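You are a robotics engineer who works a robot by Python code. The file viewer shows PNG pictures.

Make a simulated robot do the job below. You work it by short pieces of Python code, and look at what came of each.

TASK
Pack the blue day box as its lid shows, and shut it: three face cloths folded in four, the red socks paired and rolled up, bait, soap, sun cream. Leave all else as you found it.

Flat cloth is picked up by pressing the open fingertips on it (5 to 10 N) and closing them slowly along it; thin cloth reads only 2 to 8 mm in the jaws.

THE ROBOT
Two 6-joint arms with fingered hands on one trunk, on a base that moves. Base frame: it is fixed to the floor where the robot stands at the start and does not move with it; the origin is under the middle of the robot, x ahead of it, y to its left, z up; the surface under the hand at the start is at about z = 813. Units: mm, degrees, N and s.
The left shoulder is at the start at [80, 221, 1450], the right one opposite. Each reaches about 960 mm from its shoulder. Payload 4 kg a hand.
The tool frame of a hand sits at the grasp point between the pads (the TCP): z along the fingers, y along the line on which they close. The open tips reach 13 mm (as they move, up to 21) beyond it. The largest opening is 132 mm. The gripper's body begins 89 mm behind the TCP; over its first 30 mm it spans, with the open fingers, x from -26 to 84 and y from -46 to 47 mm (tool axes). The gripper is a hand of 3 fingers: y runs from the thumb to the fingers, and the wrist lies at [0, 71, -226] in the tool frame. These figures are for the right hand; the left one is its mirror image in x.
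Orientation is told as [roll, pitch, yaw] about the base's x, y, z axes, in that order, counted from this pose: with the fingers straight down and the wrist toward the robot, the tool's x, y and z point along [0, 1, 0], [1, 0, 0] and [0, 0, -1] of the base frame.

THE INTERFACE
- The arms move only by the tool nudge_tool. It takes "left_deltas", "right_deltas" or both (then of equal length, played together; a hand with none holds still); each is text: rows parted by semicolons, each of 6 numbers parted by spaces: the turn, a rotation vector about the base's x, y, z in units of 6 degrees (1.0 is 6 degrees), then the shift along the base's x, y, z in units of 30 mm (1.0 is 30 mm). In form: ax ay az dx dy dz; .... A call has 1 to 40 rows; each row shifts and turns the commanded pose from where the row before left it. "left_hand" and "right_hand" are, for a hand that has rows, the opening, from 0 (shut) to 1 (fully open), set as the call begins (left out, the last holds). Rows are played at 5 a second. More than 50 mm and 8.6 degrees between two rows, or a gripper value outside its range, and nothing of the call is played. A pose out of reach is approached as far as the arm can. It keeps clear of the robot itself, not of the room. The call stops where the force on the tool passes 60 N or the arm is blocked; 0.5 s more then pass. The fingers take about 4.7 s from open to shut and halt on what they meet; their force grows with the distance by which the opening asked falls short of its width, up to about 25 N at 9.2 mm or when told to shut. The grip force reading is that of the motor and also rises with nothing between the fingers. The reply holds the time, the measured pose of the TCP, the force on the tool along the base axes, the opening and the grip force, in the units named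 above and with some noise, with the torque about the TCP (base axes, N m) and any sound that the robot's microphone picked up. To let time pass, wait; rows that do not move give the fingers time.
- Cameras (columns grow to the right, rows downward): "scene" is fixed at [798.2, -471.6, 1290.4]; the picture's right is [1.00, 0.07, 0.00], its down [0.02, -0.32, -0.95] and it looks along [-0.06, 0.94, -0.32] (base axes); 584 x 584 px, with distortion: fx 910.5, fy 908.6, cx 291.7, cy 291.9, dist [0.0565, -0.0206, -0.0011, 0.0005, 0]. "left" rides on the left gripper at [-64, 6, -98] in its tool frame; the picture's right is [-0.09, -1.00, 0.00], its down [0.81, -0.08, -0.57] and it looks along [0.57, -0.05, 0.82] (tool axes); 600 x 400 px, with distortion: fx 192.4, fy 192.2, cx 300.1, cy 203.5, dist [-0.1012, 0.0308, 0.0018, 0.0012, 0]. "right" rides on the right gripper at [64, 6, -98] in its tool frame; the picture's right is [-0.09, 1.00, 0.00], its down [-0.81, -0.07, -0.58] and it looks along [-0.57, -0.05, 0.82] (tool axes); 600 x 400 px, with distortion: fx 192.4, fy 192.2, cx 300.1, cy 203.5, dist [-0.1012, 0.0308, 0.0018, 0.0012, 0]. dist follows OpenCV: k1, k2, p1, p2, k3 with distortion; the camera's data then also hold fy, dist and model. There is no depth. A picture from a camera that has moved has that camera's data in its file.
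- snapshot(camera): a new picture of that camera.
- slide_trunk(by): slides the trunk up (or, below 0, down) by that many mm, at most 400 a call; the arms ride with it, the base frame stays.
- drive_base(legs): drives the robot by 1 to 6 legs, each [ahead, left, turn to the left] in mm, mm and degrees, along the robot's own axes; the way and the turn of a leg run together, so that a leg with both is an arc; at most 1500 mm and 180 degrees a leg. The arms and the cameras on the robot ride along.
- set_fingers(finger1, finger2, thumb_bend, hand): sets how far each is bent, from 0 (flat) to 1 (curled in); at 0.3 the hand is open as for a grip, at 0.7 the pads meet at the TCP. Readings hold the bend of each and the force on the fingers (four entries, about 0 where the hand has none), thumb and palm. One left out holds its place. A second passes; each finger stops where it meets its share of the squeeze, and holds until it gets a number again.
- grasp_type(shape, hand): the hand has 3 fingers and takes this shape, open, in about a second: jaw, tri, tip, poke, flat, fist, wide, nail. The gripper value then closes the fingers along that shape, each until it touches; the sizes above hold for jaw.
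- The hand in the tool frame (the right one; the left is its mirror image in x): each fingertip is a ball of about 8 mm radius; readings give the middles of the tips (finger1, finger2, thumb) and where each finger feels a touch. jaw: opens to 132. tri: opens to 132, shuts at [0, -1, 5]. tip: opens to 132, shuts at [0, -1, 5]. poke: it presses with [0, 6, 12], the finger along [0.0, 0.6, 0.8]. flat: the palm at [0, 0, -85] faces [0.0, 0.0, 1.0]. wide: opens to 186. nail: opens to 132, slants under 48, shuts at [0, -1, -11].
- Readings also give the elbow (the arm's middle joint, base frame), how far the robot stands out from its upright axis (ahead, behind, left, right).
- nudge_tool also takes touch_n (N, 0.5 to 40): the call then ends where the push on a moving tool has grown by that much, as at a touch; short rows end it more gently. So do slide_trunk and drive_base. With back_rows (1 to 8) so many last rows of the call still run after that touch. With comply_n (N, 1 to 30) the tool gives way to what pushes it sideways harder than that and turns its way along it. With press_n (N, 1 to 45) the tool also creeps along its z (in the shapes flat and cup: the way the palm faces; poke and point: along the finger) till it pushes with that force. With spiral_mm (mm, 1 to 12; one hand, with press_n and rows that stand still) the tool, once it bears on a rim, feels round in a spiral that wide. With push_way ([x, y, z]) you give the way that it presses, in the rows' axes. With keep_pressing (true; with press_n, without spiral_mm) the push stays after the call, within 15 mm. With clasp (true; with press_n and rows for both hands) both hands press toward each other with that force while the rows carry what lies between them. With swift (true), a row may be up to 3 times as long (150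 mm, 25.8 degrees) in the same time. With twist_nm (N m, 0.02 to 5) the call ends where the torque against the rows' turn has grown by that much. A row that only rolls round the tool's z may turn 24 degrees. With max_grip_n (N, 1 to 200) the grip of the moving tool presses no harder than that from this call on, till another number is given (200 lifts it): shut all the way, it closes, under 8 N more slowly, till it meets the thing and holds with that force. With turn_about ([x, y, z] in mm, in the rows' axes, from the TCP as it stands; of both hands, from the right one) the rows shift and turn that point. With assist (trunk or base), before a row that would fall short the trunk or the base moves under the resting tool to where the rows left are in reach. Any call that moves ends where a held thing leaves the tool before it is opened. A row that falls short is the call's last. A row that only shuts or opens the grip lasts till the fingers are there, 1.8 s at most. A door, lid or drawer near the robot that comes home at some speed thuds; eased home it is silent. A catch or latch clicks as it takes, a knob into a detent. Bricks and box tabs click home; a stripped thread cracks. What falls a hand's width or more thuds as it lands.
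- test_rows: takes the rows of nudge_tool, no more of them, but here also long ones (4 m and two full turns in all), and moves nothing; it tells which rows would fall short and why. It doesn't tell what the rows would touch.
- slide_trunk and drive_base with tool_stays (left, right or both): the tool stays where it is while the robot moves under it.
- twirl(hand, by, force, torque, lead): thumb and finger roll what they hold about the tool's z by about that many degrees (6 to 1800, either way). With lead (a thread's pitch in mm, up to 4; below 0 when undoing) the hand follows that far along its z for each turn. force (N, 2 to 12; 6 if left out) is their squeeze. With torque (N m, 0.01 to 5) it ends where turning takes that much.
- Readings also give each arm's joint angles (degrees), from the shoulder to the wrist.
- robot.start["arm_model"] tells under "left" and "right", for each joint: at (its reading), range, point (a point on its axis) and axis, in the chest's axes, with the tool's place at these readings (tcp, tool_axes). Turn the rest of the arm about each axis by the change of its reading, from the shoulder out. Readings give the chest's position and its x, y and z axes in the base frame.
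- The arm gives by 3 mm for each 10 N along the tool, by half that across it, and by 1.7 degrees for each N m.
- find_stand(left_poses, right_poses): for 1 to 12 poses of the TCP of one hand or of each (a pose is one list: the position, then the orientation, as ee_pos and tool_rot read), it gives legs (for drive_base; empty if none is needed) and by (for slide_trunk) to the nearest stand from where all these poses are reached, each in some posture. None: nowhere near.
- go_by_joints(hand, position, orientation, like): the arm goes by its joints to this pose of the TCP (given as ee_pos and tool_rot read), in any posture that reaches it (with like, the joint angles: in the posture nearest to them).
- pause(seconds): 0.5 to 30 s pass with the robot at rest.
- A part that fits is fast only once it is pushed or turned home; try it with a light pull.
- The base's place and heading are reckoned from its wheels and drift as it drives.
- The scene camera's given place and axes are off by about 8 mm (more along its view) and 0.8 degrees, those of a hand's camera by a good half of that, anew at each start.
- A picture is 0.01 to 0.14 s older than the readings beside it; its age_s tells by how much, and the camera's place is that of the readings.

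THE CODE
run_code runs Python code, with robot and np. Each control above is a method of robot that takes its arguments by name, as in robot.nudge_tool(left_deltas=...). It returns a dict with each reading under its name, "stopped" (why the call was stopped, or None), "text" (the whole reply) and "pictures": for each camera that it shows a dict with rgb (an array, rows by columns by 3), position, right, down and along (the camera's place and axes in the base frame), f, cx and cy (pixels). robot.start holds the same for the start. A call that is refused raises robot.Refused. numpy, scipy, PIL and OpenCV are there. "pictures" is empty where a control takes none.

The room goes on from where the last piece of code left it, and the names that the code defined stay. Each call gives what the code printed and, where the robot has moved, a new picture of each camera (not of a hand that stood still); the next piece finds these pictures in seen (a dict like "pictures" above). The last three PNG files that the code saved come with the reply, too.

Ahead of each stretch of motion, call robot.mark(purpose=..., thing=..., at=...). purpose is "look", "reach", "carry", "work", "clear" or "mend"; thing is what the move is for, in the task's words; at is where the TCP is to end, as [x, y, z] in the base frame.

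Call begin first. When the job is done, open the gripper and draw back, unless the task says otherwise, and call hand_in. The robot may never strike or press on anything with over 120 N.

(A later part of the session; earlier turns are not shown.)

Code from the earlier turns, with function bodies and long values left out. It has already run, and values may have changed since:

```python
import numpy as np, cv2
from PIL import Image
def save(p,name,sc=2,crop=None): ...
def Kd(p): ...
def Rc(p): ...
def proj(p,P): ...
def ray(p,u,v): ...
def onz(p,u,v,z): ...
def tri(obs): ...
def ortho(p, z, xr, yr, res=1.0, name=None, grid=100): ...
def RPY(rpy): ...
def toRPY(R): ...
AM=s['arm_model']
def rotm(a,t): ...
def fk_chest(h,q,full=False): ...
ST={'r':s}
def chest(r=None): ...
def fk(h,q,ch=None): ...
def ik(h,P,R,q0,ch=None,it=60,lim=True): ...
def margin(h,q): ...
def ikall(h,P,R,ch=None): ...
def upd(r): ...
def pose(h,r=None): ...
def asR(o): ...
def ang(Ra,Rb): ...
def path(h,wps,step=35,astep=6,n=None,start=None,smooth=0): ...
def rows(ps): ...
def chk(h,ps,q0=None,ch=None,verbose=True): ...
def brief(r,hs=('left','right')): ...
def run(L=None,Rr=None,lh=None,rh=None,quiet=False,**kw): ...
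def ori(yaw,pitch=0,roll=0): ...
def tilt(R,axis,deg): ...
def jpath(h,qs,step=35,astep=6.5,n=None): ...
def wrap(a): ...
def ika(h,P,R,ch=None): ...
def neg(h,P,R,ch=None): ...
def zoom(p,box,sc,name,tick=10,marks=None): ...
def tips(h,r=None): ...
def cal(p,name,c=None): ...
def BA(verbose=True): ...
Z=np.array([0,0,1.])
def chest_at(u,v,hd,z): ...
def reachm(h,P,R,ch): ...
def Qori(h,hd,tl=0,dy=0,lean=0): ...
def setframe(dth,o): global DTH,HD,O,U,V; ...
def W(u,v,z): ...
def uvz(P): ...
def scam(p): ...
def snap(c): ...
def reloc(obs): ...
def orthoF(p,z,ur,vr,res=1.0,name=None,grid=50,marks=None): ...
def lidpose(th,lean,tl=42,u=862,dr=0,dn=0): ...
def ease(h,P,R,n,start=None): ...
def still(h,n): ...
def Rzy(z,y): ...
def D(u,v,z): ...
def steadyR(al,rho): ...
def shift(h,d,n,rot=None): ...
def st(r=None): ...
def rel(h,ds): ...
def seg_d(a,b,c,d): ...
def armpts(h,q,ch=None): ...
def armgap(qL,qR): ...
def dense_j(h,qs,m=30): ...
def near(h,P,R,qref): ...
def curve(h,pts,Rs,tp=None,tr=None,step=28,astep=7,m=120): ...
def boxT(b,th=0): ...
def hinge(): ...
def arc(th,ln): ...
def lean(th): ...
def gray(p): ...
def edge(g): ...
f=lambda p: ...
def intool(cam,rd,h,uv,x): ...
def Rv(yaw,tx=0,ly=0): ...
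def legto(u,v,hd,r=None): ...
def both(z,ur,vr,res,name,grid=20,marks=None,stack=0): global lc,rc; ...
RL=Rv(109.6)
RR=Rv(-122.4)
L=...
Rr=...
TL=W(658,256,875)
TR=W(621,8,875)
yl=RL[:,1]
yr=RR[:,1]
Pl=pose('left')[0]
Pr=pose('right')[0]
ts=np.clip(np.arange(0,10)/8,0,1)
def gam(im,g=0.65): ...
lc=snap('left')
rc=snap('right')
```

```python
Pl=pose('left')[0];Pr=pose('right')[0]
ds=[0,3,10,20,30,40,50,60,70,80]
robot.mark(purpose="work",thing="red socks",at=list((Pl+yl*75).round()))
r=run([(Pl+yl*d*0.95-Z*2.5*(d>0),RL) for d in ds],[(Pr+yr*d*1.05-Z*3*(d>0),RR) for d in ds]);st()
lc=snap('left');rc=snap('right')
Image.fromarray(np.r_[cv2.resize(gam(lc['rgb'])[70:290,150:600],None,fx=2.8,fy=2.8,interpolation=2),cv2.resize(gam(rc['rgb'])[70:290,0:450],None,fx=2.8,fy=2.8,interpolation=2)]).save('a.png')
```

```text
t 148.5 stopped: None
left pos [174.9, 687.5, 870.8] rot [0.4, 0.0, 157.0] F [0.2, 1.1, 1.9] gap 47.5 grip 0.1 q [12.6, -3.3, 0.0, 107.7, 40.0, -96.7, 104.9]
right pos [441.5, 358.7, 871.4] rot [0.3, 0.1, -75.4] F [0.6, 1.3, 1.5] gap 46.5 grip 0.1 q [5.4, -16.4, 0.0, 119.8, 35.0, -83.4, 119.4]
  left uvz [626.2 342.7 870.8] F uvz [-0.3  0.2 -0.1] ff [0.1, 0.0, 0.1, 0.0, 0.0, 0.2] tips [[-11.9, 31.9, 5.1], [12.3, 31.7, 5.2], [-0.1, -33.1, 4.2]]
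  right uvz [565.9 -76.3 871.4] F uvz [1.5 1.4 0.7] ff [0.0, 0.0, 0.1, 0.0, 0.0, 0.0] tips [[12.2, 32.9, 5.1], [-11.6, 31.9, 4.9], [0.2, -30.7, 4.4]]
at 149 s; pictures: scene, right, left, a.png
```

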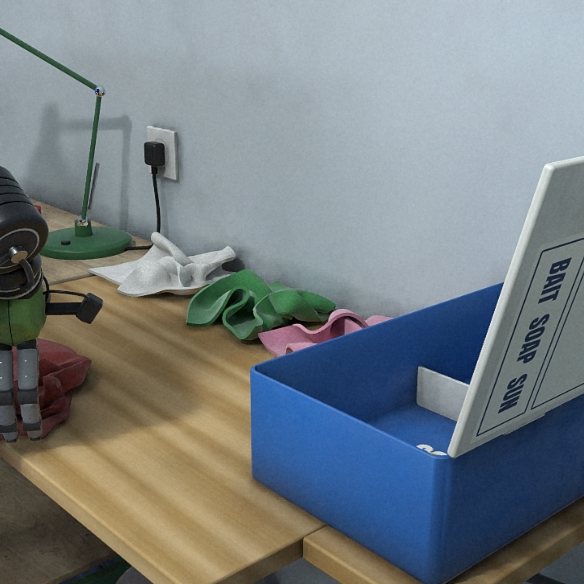

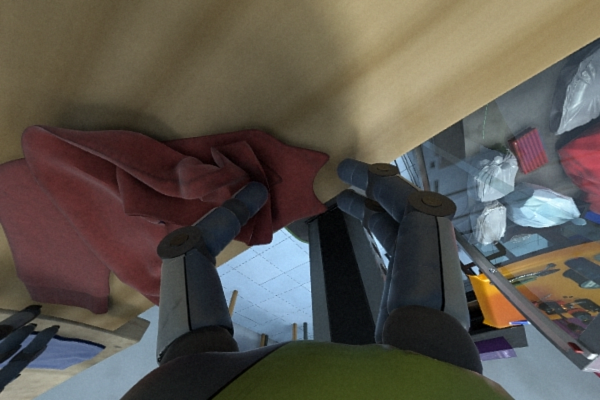

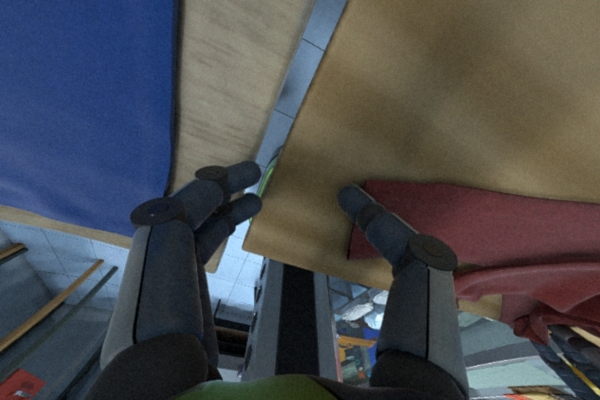

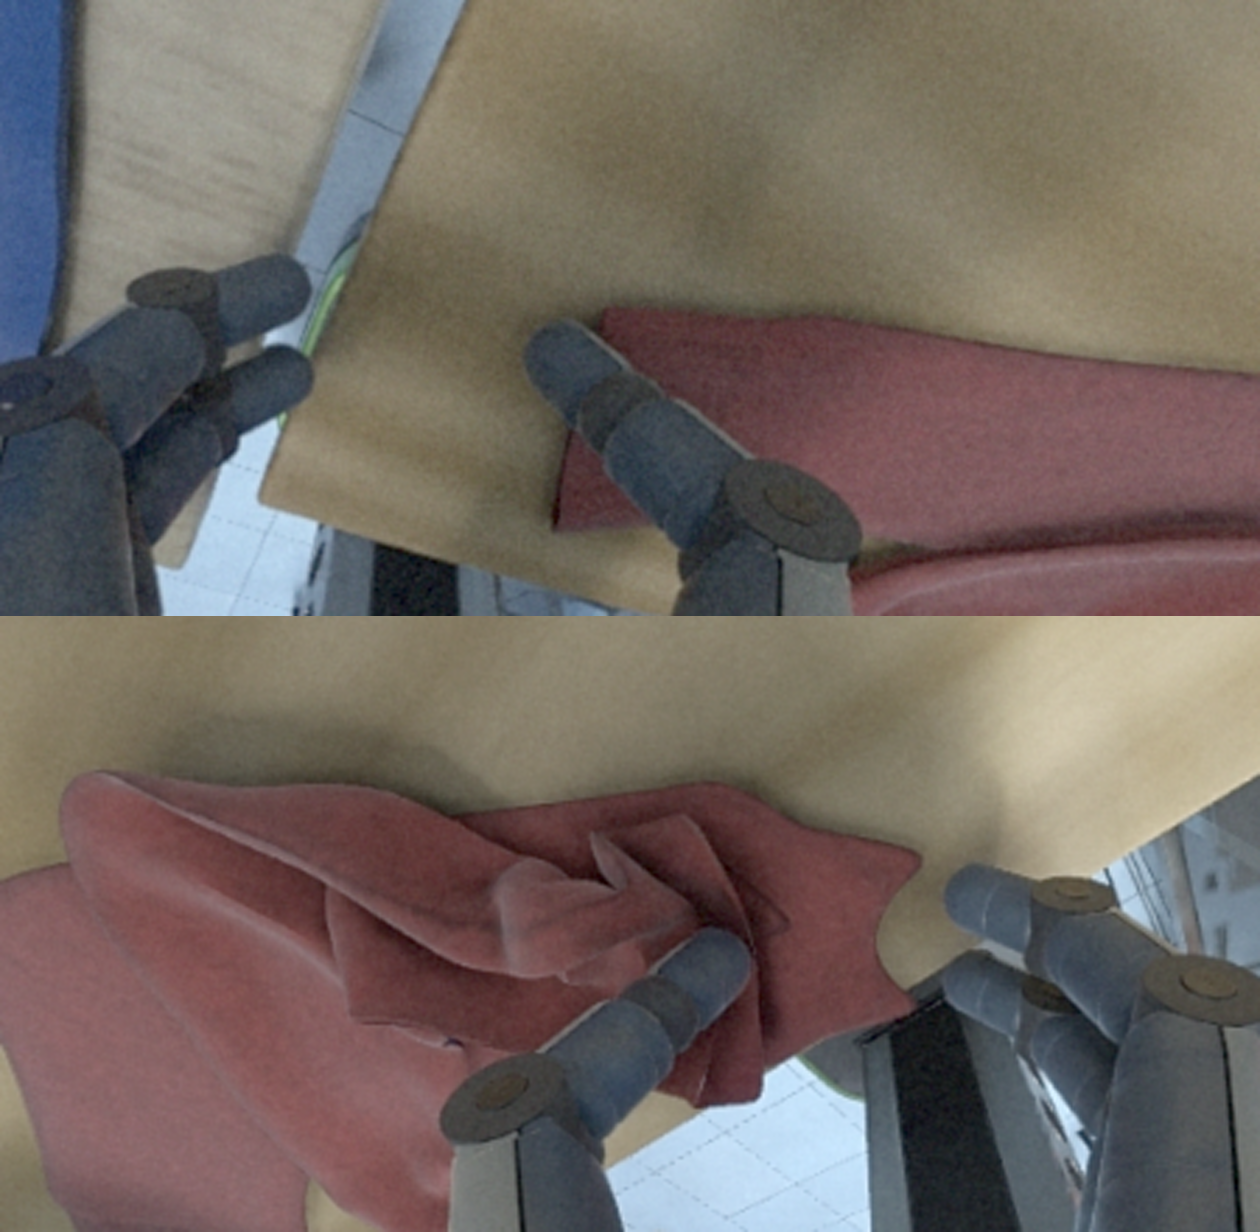

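```python
robot.mark(purpose="mend",thing="red socks",at=list(W(610,230,1010).round()))
Pl=pose('left')[0];Pr=pose('right')[0]
L=path('left',[(Pl+D(0,0,30),RL),(W(620,240,1000),Rv(100,-35))],n=9,smooth=1)
Rr=path('right',[(Pr+D(0,0,35),RR),(W(600,-30,1000),Rv(-110,35))],n=9,smooth=1)
chk('left',L);chk('right',Rr)
r=run(L,Rr,lh=0.6,rh=0.6)
both(858,(480,800),(-140,380),0.5,'a.png')
```

```text
left n 9 err 0.0 margin 10.3 maxdj 4.8 end q [-10.8 -19.1   0.  136.7  27.6 -74.2 100.8]
right n 9 err 0.0 margin 7.5 maxdj 3.8 end q [-16.1 -23.    0.  139.5  16.3 -68.  113.8]
t 151.7 stopped: None
left pos [246.0, 613.3, 1000.4] rot [-35.1, 0.0, 147.4] F [0.0, 0.9, 2.9] gap 78.5 grip 0.1 q [-11.2, -19.7, 0.0, 137.5, 27.2, -73.8, 101.1]
right pos [431.1, 415.0, 998.5] rot [35.0, -0.1, -62.6] F [0.4, -0.1, -0.4] gap 78.2 grip 0.1 q [-16.1, -23.7, 0.0, 139.9, 16.4, -67.7, 113.5]
at 152 s; pictures: scene, right, left, a.png
```

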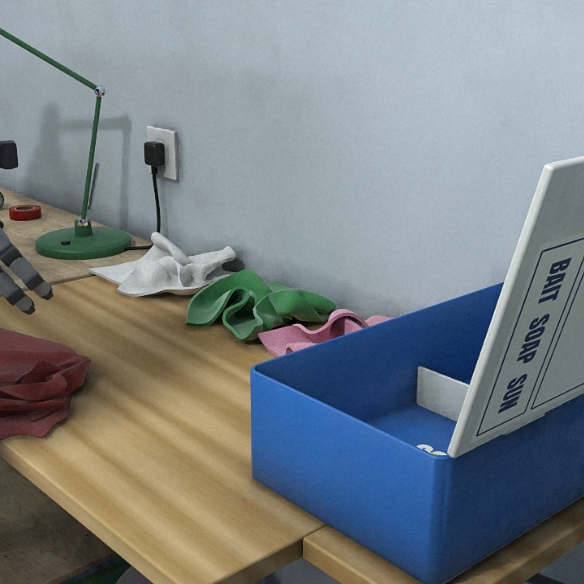

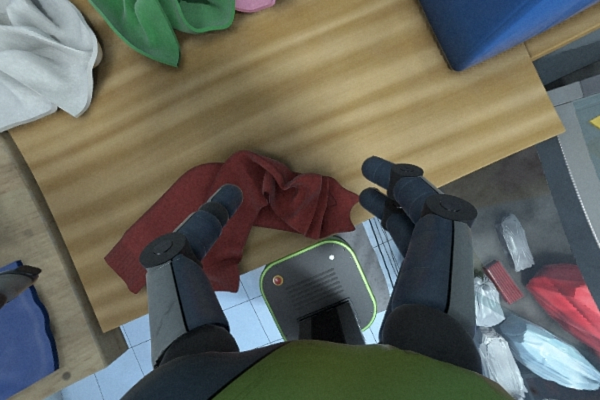

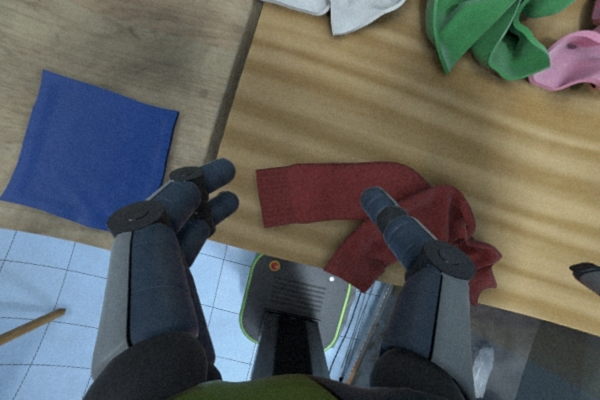

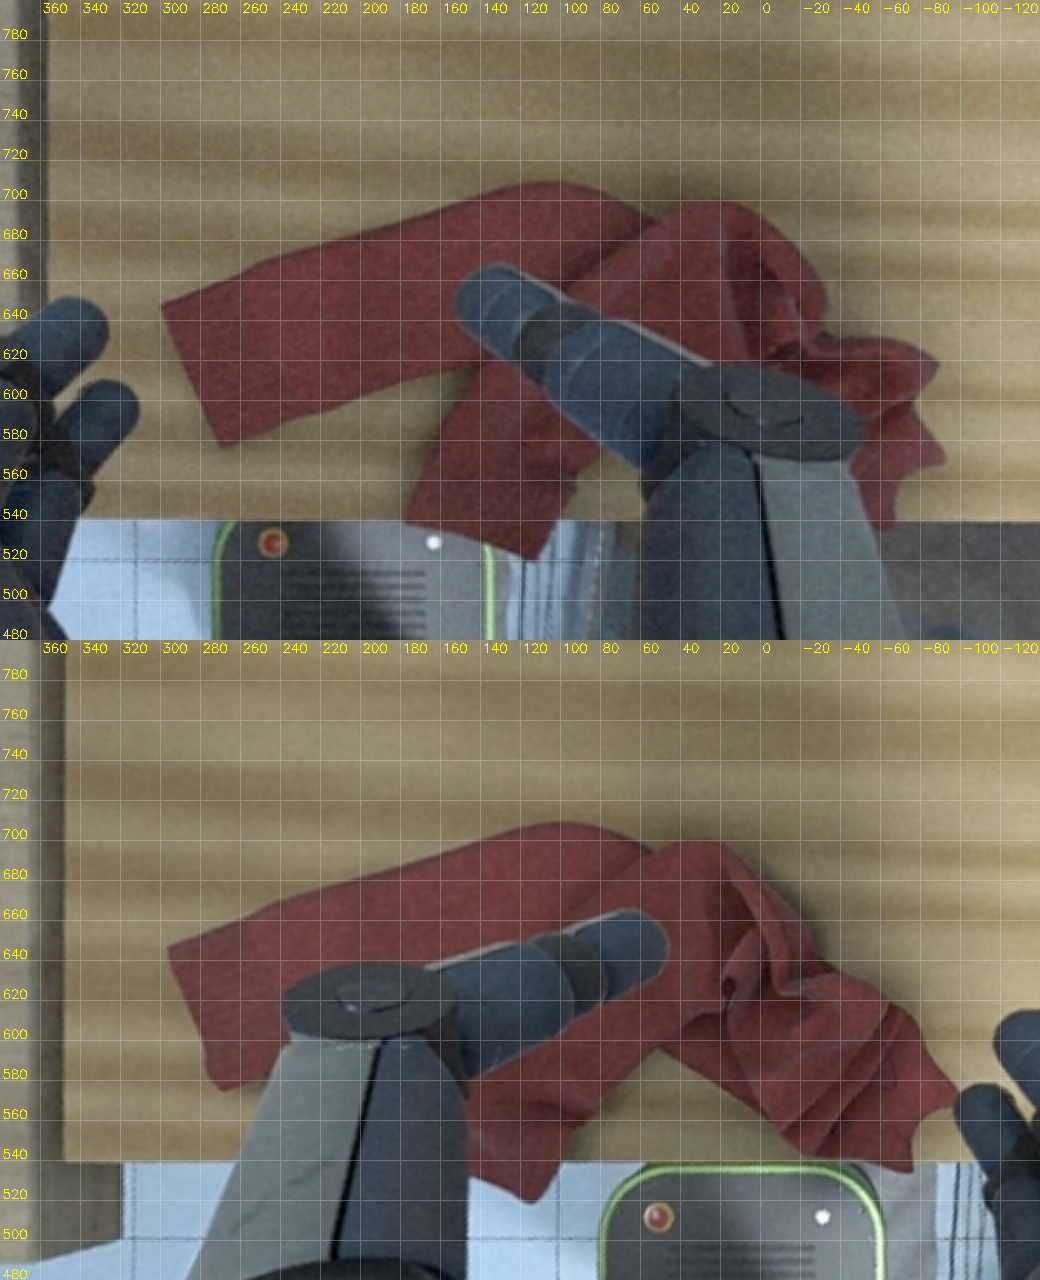

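```python
st()
s=snap('scene'); l=snap('left'); r=snap('right')
from PIL import Image
Image.fromarray(s['rgb']).resize((1168,1168),Image.LANCZOS).save('s.png')
im=np.vstack([l['rgb'],r['rgb']]); Image.fromarray(im).resize((1200,1600),Image.LANCZOS).save('lr.png')
both(850,(480,900),(-250,400),0.8,'o.png')
```

```text
left uvz [ 620.   240.1 1000.4] F uvz [-0.6  0.2  0.9] ff [0.0, 0.0, 0.0, 0.0, 0.0, 0.0] tips [[-10.7, 47.4, 5.0], [12.8, 47.0, 5.0], [0.4, -48.2, 3.5]]
  right uvz [600.2 -30.4 998.5] F uvz [ 0.4  0.6 -1.2] ff [0.0, 0.0, 0.1, 0.0, 0.1, 0.0] tips [[11.8, 47.2, 5.0], [-11.6, 47.4, 4.7], [0.4, -49.1, 4.4]]
at 152 s; pictures: s.png, lr.png, o.png
```

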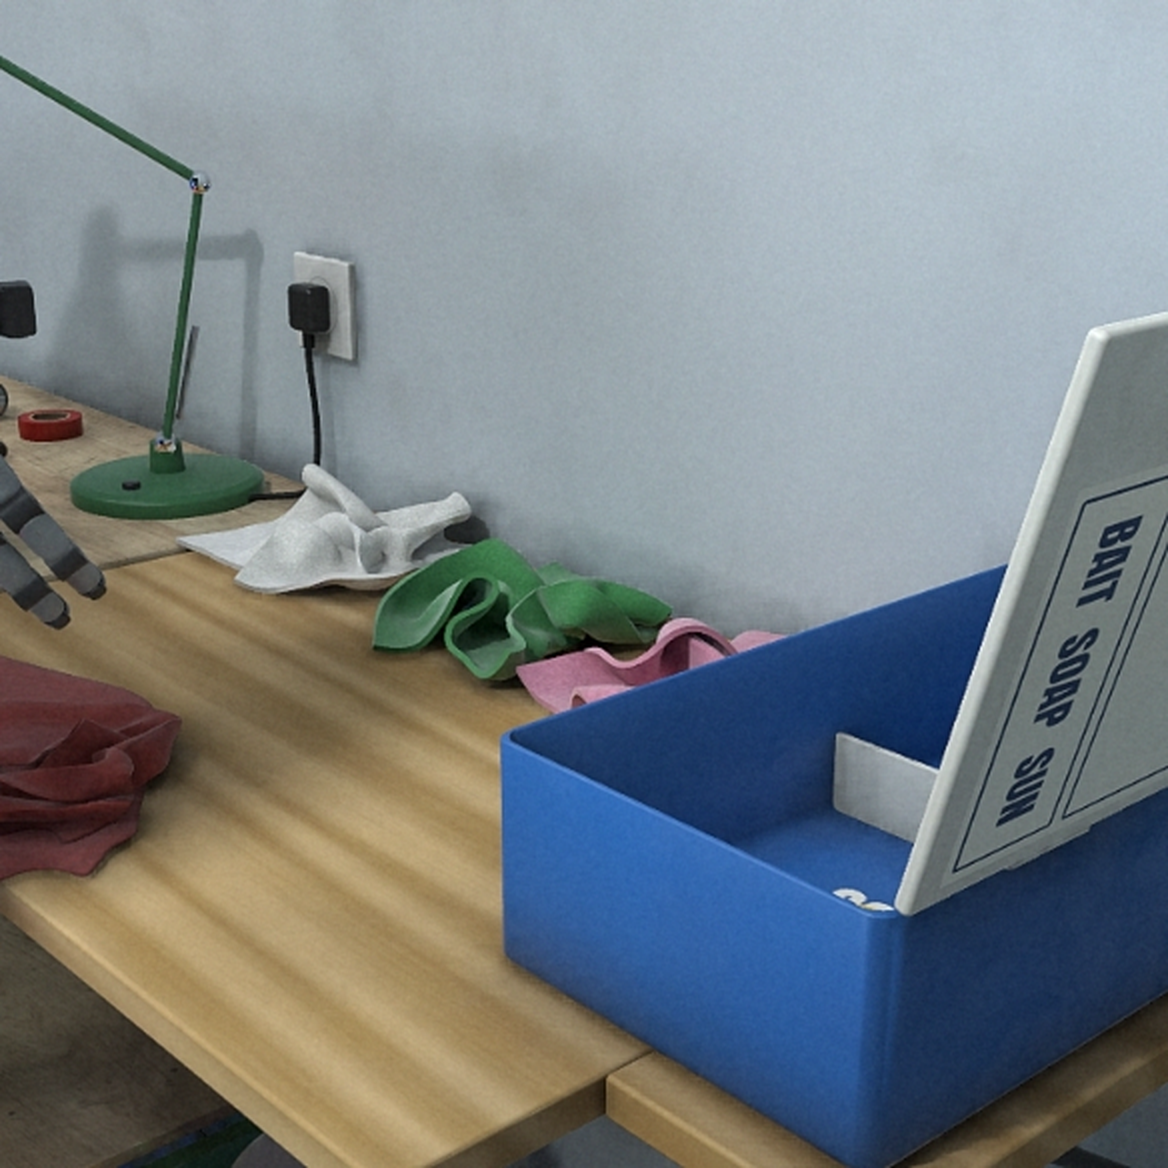

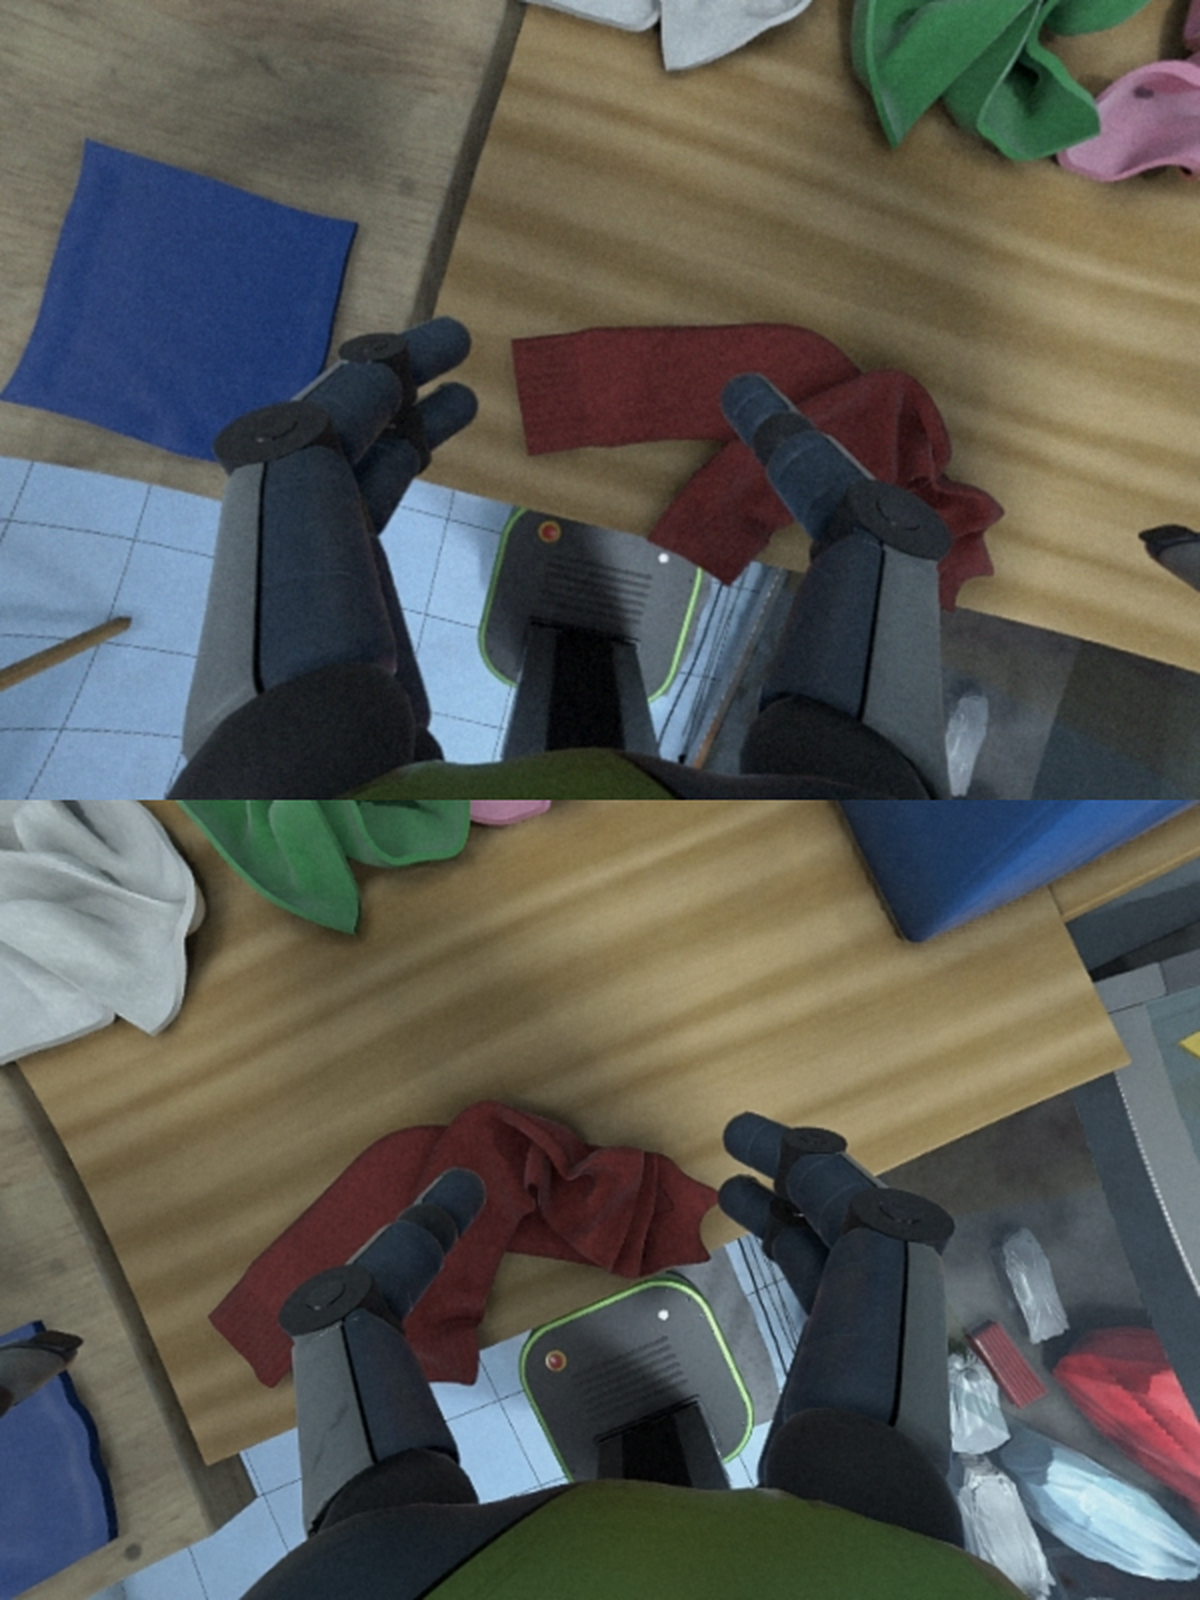

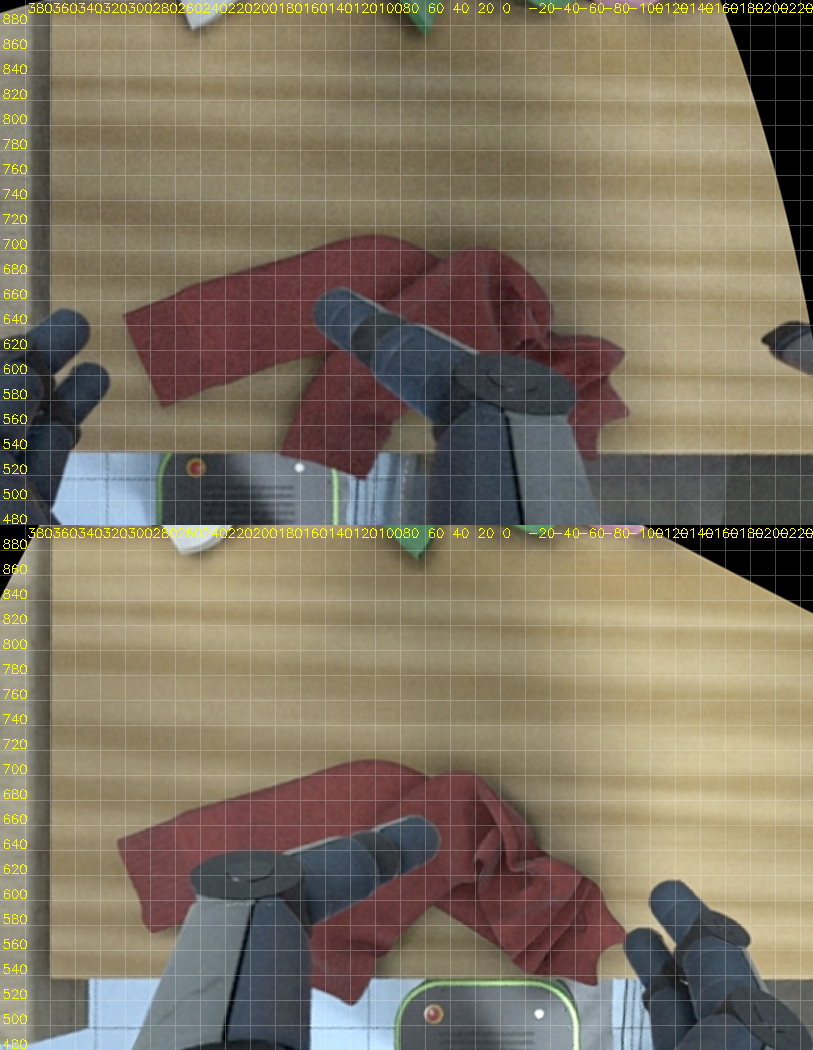

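```python
import inspect
zoom(r,(80,120,400,320),4,'z1.png')
zoom(l,(230,130,530,330),4,'z2.png')
```

```text
at 152 s; pictures: z1.png, z2.png
```

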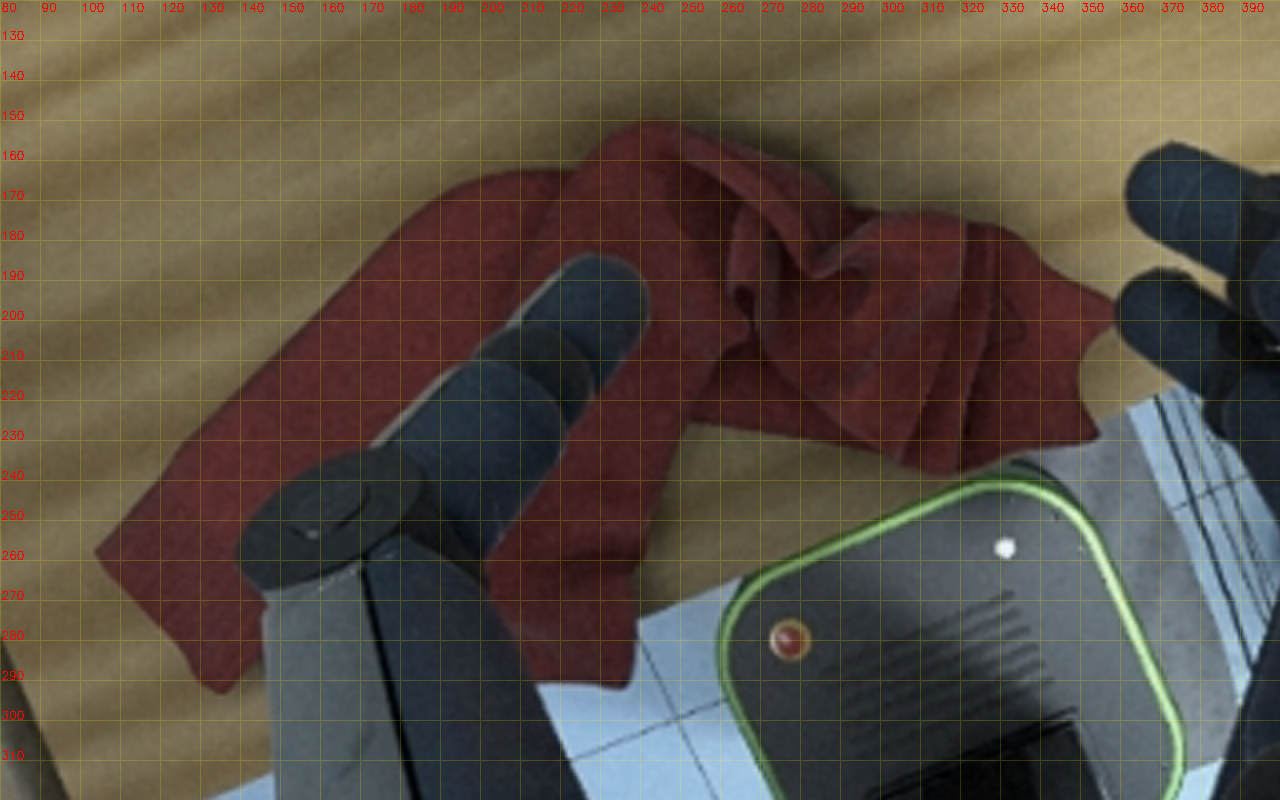

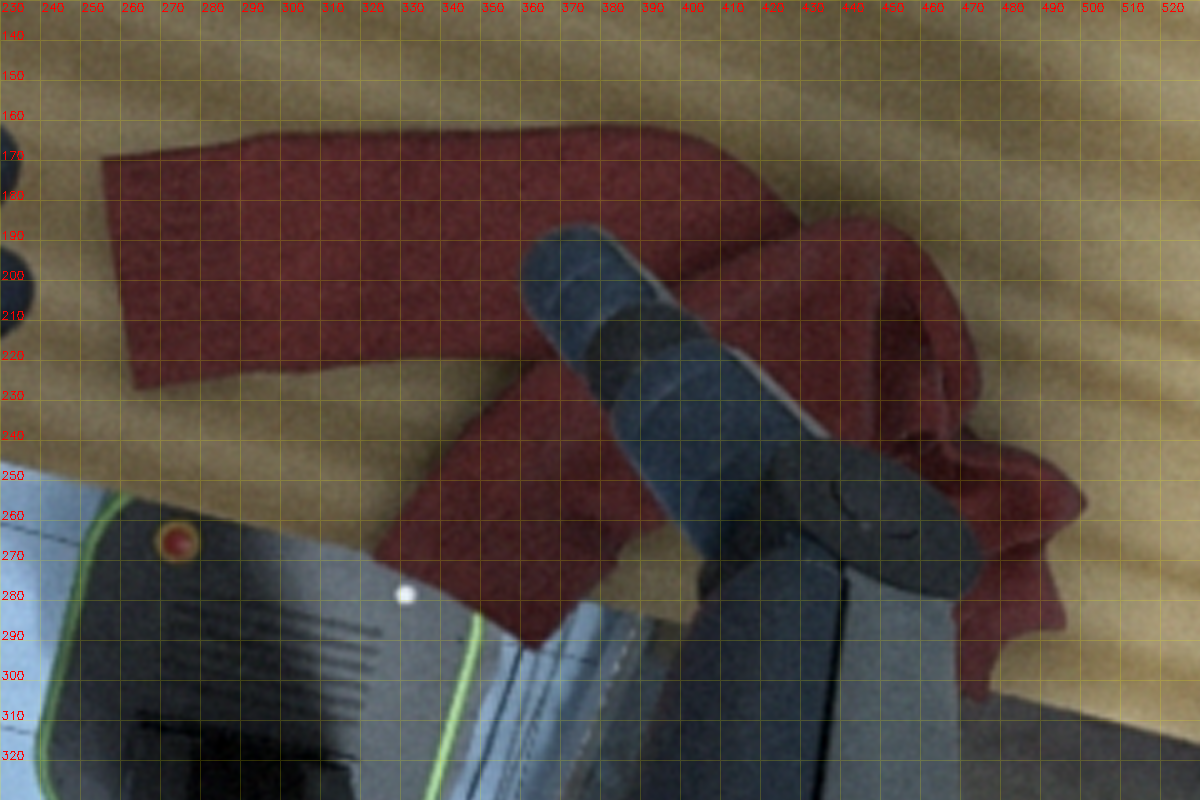

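```python
np.set_printoptions(precision=1,suppress=True)
print(AM['right']['range'])
c,C=chest();print(uvz(c))
def q_(h,u,v,z,R,ch=None):
    q=neg(h,W(u,v,z),R,ch)
    return None if q is None else (np.round(q).astype(int).tolist(),round(margin(h,q)))
for nm,a in dict(p1=(574,129,866,Rv(-28)),p1up=(574,129,930,Rv(-28)),p2=(635,214,870,Rv(-72)),p2up=(610,180,930,Rv(-55)),
                 hang=(700,-60,1200,Rv(-90,0)),hang2=(700,-60,1200,Rv(-90,30)),hang3=(740,-60,1200,Rv(-90,30,30)),hang4=(740,-60,1200,Rv(-90,30,-30)),hang5=(740,-60,1200,Rv(-90,45,0)),
                 lay=(720,150,870,Rv(-90)),layb=(720,150,880,Rv(-90,0,50)),layc=(720,50,880,Rv(-90,0,-50)),layd=(700,-150,880,Rv(-90,0,-50)),laye=(700,-150,880,Rv(-90,0,50))).items():
    print(nm,q_('right',*a))
print(ST['r']['right_joint angles'])
print(q_('left',630,390,1040,Rv(100,-35)))
```

```text
[[-107.0, 107.0], [-66.0, 124.0], [0.0, 0.0], [2.0, 147.0], [-164.0, 164.0], [-115.0, 115.0], [-172.0, 172.0]]
[ 175.1  110.1 1425.2]
p1 ([-28, 9, 0, 92, 38, -120, 70], -5)
p1up ([-28, 11, 0, 101, 43, -128, 78], -13)
p2 ([-32, 16, 0, 84, 39, -88, 107], 27)
p2up ([-30, 14, 0, 96, 43, -109, 100], 6)
hang ([3, 36, 0, 115, 62, -133, 138], -18)
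hang2 ([3, 22, 0, 136, 49, -119, 116], -4)
hang3 ([-15, 27, 0, 127, 3, -123, 105], -8)
hang4 ([17, 23, 0, 118, 84, -107, 108], 8)
hang5 ([3, 16, 0, 136, 44, -104, 100], 11)
lay ([-22, 20, 0, 78, 37, -82, 112], 33)
layb ([-39, 42, 0, 39, -8, -87, 130], 28)
layc ([7, 17, 0, 61, 89, -97, 78], 18)
layd ([30, 27, 0, 46, 80, -118, 70], -3)
laye ([-11, 12, 0, 86, -10, -100, 100], 15)
[-16.1, -23.7, 0.0, 139.9, 16.4, -67.7, 113.5]
([24, -11, 0, 138, 48, -99, 83], 9)
at 152 s; pictures: none, as the robot has not moved
```

```python
cases=dict(p1=(574,129,866,Rv(-28)),p1b=(574,129,866,Rv(-38)),p1up=(574,129,920,Rv(-38)),p2=(635,214,866,Rv(-72)),p2up=(610,180,920,Rv(-55)),
                 hang=(700,-60,1200,Rv(-90,0)),hang2=(700,-60,1200,Rv(-90,20)),hang3=(720,-100,1200,Rv(-90,25,-20)),
                 lay=(720,150,870,Rv(-90)),layb=(720,130,880,Rv(-90,0,50)),layc=(720,50,880,Rv(-90,0,-50)),layd=(700,-150,880,Rv(-90,0,-50)),laye=(700,-150,880,Rv(-90,0,50)))
for zc in(1470,1510,1550,1580):
    ch=chest_at(175,110,47.4,zc);print(zc)
    for nm,a in cases.items(): print('  ',nm,q_('right',*a,ch=ch))
```

```text
Traceback (most recent call last):
  File "code92", line 5, in <module>
    ch=chest_at(175,110,47.4,zc);print(zc)
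  File "code14", line 3, in chest_at
    C=rotm(Z,hd)@np.array(s['chest axes']).T
                          ~^^^^^^^^^^^^^^
KeyError: 'chest axes'
at 152 s; pictures: none, as the robot has not moved
```

```python
sc=s; s=robot.start
for zc in(1470,1510,1550,1580):
    ch=chest_at(175,110,47.4,zc);print(zc)
    for nm,a in cases.items(): print('  ',nm,q_('right',*a,ch=ch))
```

```text
1470
   p1 ([-28, 8, 0, 86, 36, -114, 66], 1)
   p1b ([-27, 6, 0, 88, 38, -109, 74], 6)
   p1up ([-27, 7, 0, 97, 41, -116, 80], -1)
   p2 ([-32, 15, 0, 77, 39, -82, 103], 33)
   p2up ([-30, 12, 0, 90, 41, -102, 94], 13)
   hang ([3, 30, 0, 116, 58, -130, 132], -15)
   hang2 ([3, 21, 0, 130, 50, -121, 118], -6)
   hang3 ([19, 20, 0, 121, 76, -114, 108], 1)
   lay ([-22, 19, 0, 72, 38, -77, 108], 38)
   layb ([-38, 41, 0, 32, -8, -80, 130], 30)
   layc ([7, 20, 0, 49, 87, -97, 69], 18)
   layd ([30, 34, 0, 25, 73, -115, 55], 0)
   laye ([-11, 11, 0, 80, -10, -93, 101], 22)
1510
   p1 ([-28, 9, 0, 79, 34, -109, 61], 6)
   p1b ([-27, 7, 0, 81, 37, -104, 69], 11)
   p1up ([-27, 6, 0, 91, 39, -111, 75], 4)
   p2 ([-32, 16, 0, 69, 40, -77, 98], 38)
   p2up ([-30, 12, 0, 84, 40, -97, 90], 18)
   hang ([3, 26, 0, 114, 54, -127, 126], -12)
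   hang2 ([3, 15, 0, 129, 47, -117, 112], -2)
   hang3 ([19, 15, 0, 119, 73, -112, 101], 3)
   lay ([-22, 20, 0, 63, 39, -71, 103], 44)
   layb None
   layc ([7, 28, 0, 28, 86, -96, 55], 19)
   layd None
   laye ([-11, 12, 0, 72, -10, -86, 102], 29)
1550
   p1 ([-28, 10, 0, 70, 33, -103, 57], 12)
   p1b ([-27, 8, 0, 73, 36, -98, 65], 17)
   p1up ([-27, 6, 0, 84, 37, -106, 71], 9)
   p2 ([-32, 18, 0, 59, 41, -71, 93], 44)
   p2up ([-30, 12, 0, 76, 40, -92, 86], 23)
   hang ([3, 21, 0, 113, 50, -124, 120], -9)
   hang2 ([3, 11, 0, 126, 45, -112, 106], 3)
   hang3 ([19, 12, 0, 116, 71, -110, 95], 5)
   lay ([-22, 23, 0, 52, 41, -65, 97], 50)
   layb None
   layc None
   layd None
   laye ([-11, 14, 0, 62, -10, -79, 103], 36)
1580
   p1 ([-28, 12, 0, 62, 33, -98, 54], 17)
   p1b ([-27, 10, 0, 65, 36, -93, 62], 22)
   p1up ([-27, 7, 0, 78, 37, -101, 68], 14)
   p2 ([-32, 21, 0, 50, 43, -66, 88], 48)
   p2up ([-30, 13, 0, 70, 40, -88, 82], 27)
   hang ([3, 19, 0, 111, 48, -121, 116], -6)
   hang2 ([3, 8, 0, 124, 44, -108, 102], 7)
   hang3 ([19, 9, 0, 113, 69, -108, 90], 7)
   lay ([-22, 26, 0, 42, 44, -59, 92], 40)
   layb None
   layc None
   layd None
   laye ([-11, 17, 0, 53, -10, -72, 105], 43)
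at 152 s; pictures: none, as the robot has not moved
```

```python
robot.mark(purpose="mend",thing="red socks",at=W(574,129,866).tolist())
upd(robot.slide_trunk(by=45))
Lp=curve('left',[W(630,390,1045)],[Rv(100,-35)])
Rp=curve('right',[W(588,70,975),W(576,124,905),W(574,129,878)],[Rv(-60,12),Rv(-38,0)],tr=[0,0.6,1.0])
Lp=ease('left',W(630,390,1045),Rv(100,-35),len(Rp)-4)
QL=chk('left',Lp);QR=chk('right',Rp)
print(min(armgap(QL[min(i,len(QL)-1)],QR[i]) for i in range(len(QR))))
print([round(margin('right',q)) for q in QR])
```

```text
left n 9 err 0.0 margin 10.1 maxdj 6.7 end q [ 23.9 -14.2   0.  132.9  47.  -93.8  77.2]
right n 12 err 0.0 margin 4.5 maxdj 7.6 end q [ -27.4    6.9    0.    89.4   38.7 -110.5   74.9]
238.6875623162968
[8, 9, 11, 14, 16, 19, 19, 16, 12, 10, 8, 6, 4]
at 153 s; pictures: scene, right, left
```

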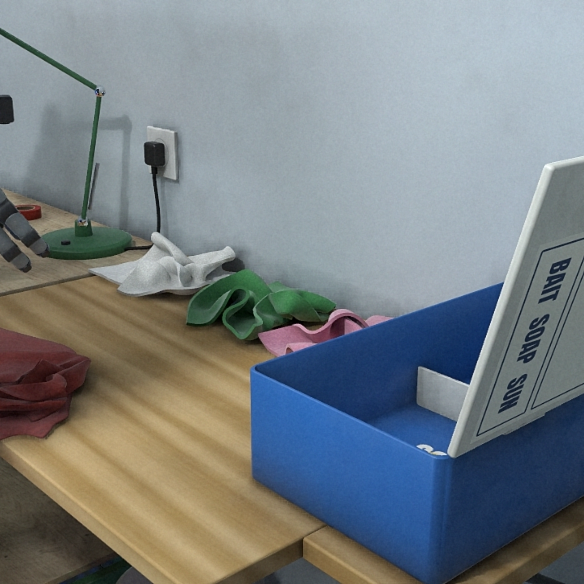

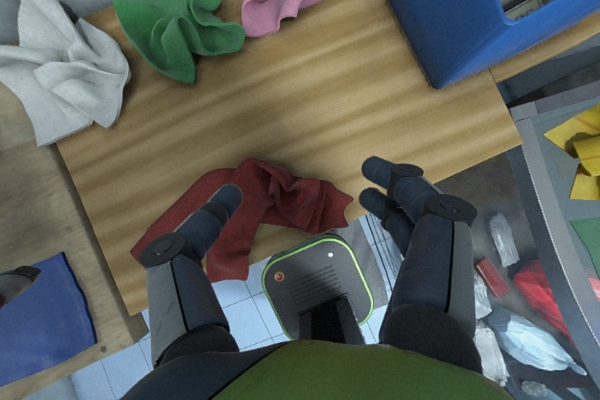

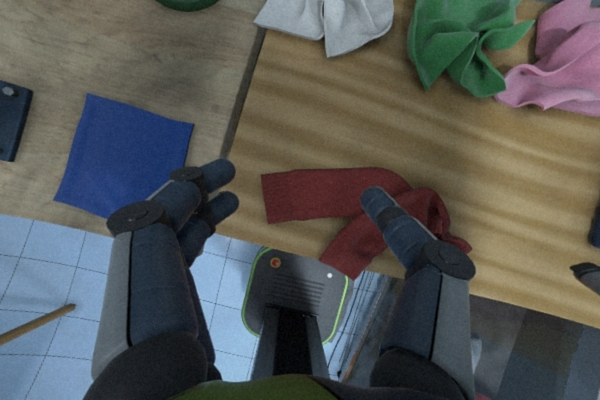

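```python
run(Lp,Rp,rh=0.3);st()
both(852,(480,760),(-120,340),0.6,'o.png',marks=None)
print(np.array([uvz(t) for t in tips('right')]))
```

```text
t 156.6 stopped: None
left pos [142.2, 723.2, 1044.7] rot [-35.1, 0.0, 147.4] F [0.3, 0.7, 3.3] gap 78.5 grip 0.0 q [24.2, -15.0, 0.0, 133.9, 47.1, -93.7, 76.9]
right pos [296.6, 504.8, 878.4] rot [0.1, -0.1, 9.4] F [0.8, 0.1, 0.4] gap 40.5 grip 0.0 q [-27.5, 6.1, 0.0, 90.7, 38.7, -110.7, 75.0]
  left uvz [ 630.2  390.9 1044.7] F uvz [-0.5 -0.2  1.3] ff [0.0, 0.1, 0.0, 0.0, 0.0, 0.1] tips [[-10.7, 47.4, 5.0], [12.8, 47.0, 5.0], [0.4, -48.2, 3.5]]
  right uvz [574.7 129.3 878.4] F uvz [ 0.8  0.5 -0.4] ff [0.0, 0.0, 0.0, 0.1, 0.0, 0.1] tips [[12.1, 28.4, 4.9], [-12.0, 27.6, 4.4], [0.4, -30.0, 4.3]]
[[604.6 121.4 873.6]
 [589.2 102.9 874. ]
 [551.3 148.  874. ]]
at 157 s; pictures: scene, right, left, o.png
```

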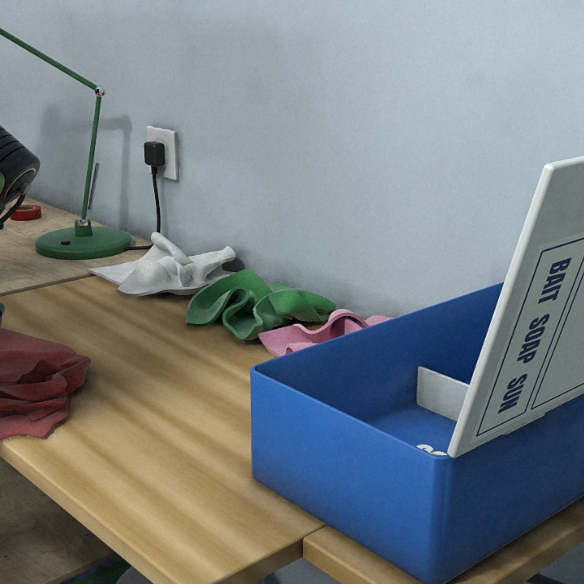

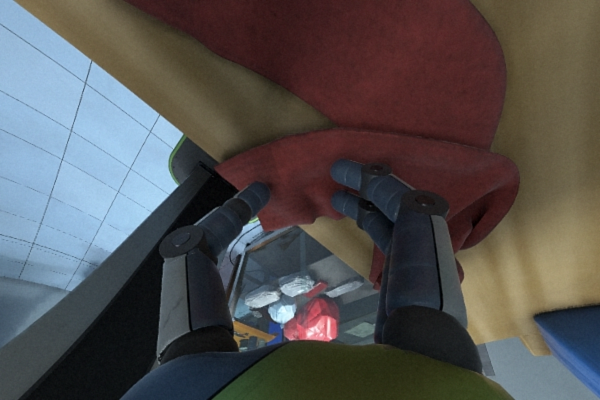

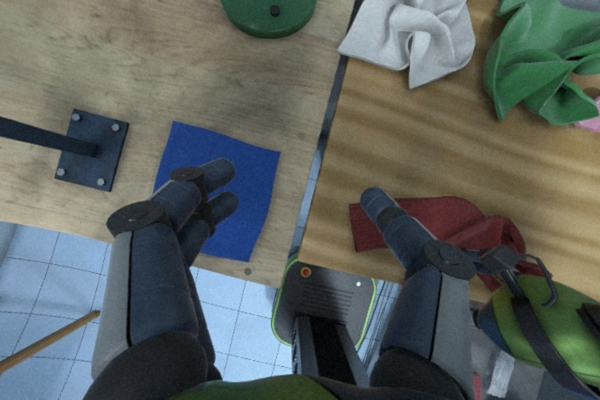

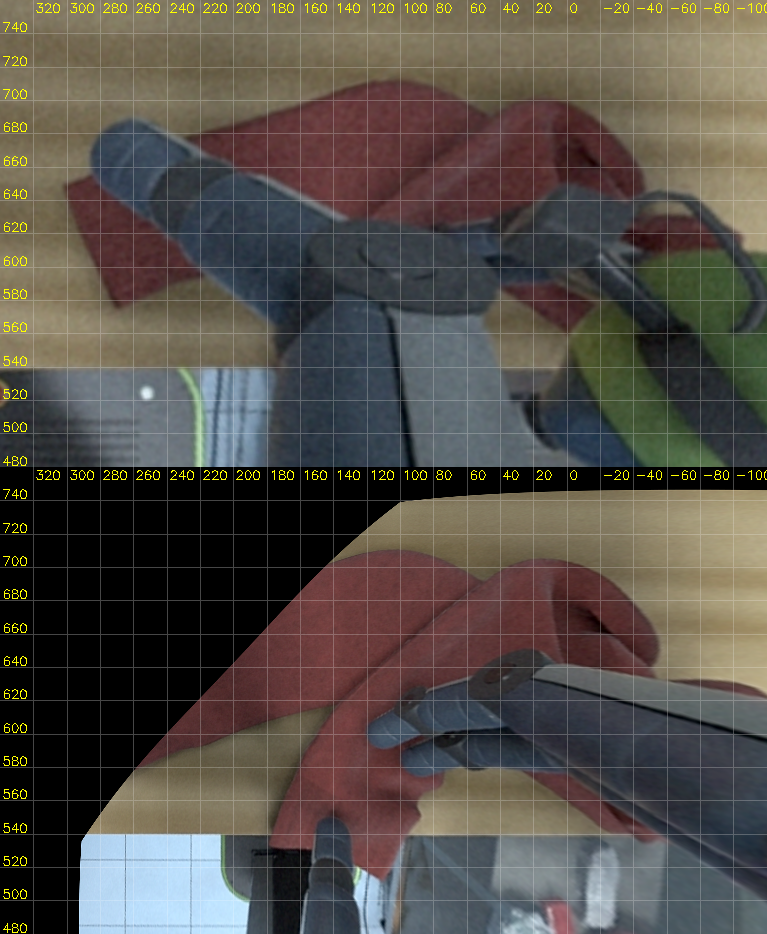

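```python
run(None,rel('right',[(0,0,-7),(0,0,-12),(0,0,-13)]),quiet=True);st()
run(None,still('right',4),press_n=7,quiet=True);st()
run(None,still('right',8),rh=0,press_n=8);st()
```

```text
left uvz [ 630.2  390.8 1044.8] F uvz [-0.3 -0.3  1.2] ff [0.1, 0.0, 0.0, 0.0, 0.0, 0.0] tips [[-10.7, 47.4, 5.0], [12.8, 47.0, 5.0], [0.4, -48.2, 3.5]]
  right uvz [575.1 129.  866.5] F uvz [0.4 0.3 1.3] ff [0.0, 0.0, 0.0, 0.1, 0.0, 0.0] tips [[12.1, 28.4, 4.9], [-12.0, 27.6, 4.4], [0.4, -30.0, 4.3]]
  left uvz [ 630.1  390.8 1044.7] F uvz [-0.2 -0.6  1.3] ff [0.0, 0.0, 0.0, 0.0, 0.0, 0.0] tips [[-10.7, 47.4, 5.0], [12.8, 47.0, 5.0], [0.4, -48.2, 3.5]]
  right uvz [575.2 129.  866.3] F uvz [-0.6  0.   6.3] ff [0.1, 0.0, 0.0, 0.1, 0.0, 0.0] tips [[12.1, 28.4, 4.9], [-12.0, 27.6, 4.4], [0.4, -30.0, 4.3]]
t 162.4 stopped: None
right pos [297.0, 505.3, 865.9] rot [0.2, -0.1, 9.4] F [0.4, -2.2, 8.6] gap 0.0 grip 25.3 q [-27.5, 6.4, 0.0, 88.3, 38.2, -109.0, 73.5]
  left uvz [ 630.   390.7 1044.9] F uvz [-0.4 -0.4  1.2] ff [0.0, 0.0, 0.1, 0.1, 0.0, 0.0] tips [[-10.7, 47.4, 5.0], [12.8, 47.0, 5.0], [0.4, -48.2, 3.5]]
  right uvz [575.4 129.3 865.9] F uvz [-1.2 -0.8  7.8] ff [0.0, 0.0, 0.1, 0.0, 0.1, 0.0] tips [[11.3, 5.1, 5.1], [-11.4, 4.2, 6.1], [0.1, -8.7, 4.0]]
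at 162 s; pictures: scene, right
```

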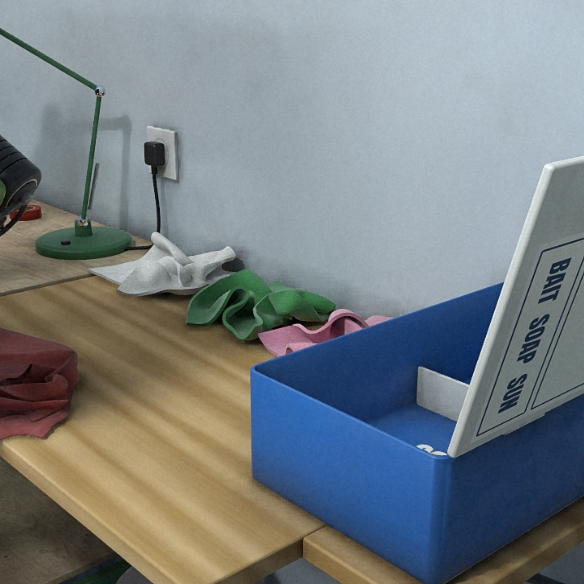

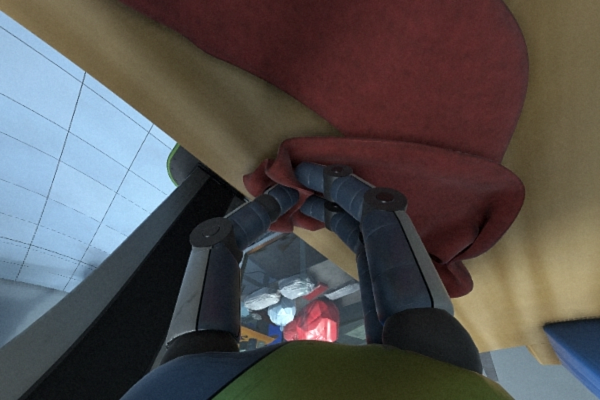

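```python
robot.mark(purpose="carry",thing="red socks",at=W(634,216,874).tolist())
Rp=curve('right',[W(579,133,893),W(600,168,918),W(628,210,905),W(634,216,878)],[Rv(-50,4),Rv(-72,0)],tr=[0,0.35,1.0],step=20,astep=5)
QR=chk('right',Rp)
run(None,Rp);st()
both(852,(480,760),(-120,340),0.6,'o.png',marks=None)
```

```text
right n 9 err 0.0 margin 6.1 maxdj 4.3 end q [-32.6  15.6   0.   77.9  38.8 -83.4 103.6]
t 164.8 stopped: None
right pos [272.9, 606.8, 875.0] rot [-0.2, 0.1, -24.8] F [1.1, -0.6, 0.8] gap 0.0 grip 24.4 q [-32.8, 14.8, 0.0, 78.8, 38.8, -83.4, 103.9]
  left uvz [ 630.2  391.1 1044.7] F uvz [-0.3  0.   1.2] ff [0.0, 0.0, 0.0, 0.1, 0.0, 0.1] tips [[-10.7, 47.4, 5.0], [12.8, 47.0, 5.0], [0.4, -48.2, 3.5]]
  right uvz [633.5 215.9 875. ] F uvz [ 0.5 -0.2  0. ] ff [0.1, 0.0, 0.1, 0.0, 0.1, 0.0] tips [[11.3, 5.1, 5.1], [-11.4, 4.2, 6.1], [0.2, -8.2, 3.3]]
at 165 s; pictures: scene, right, o.png
```

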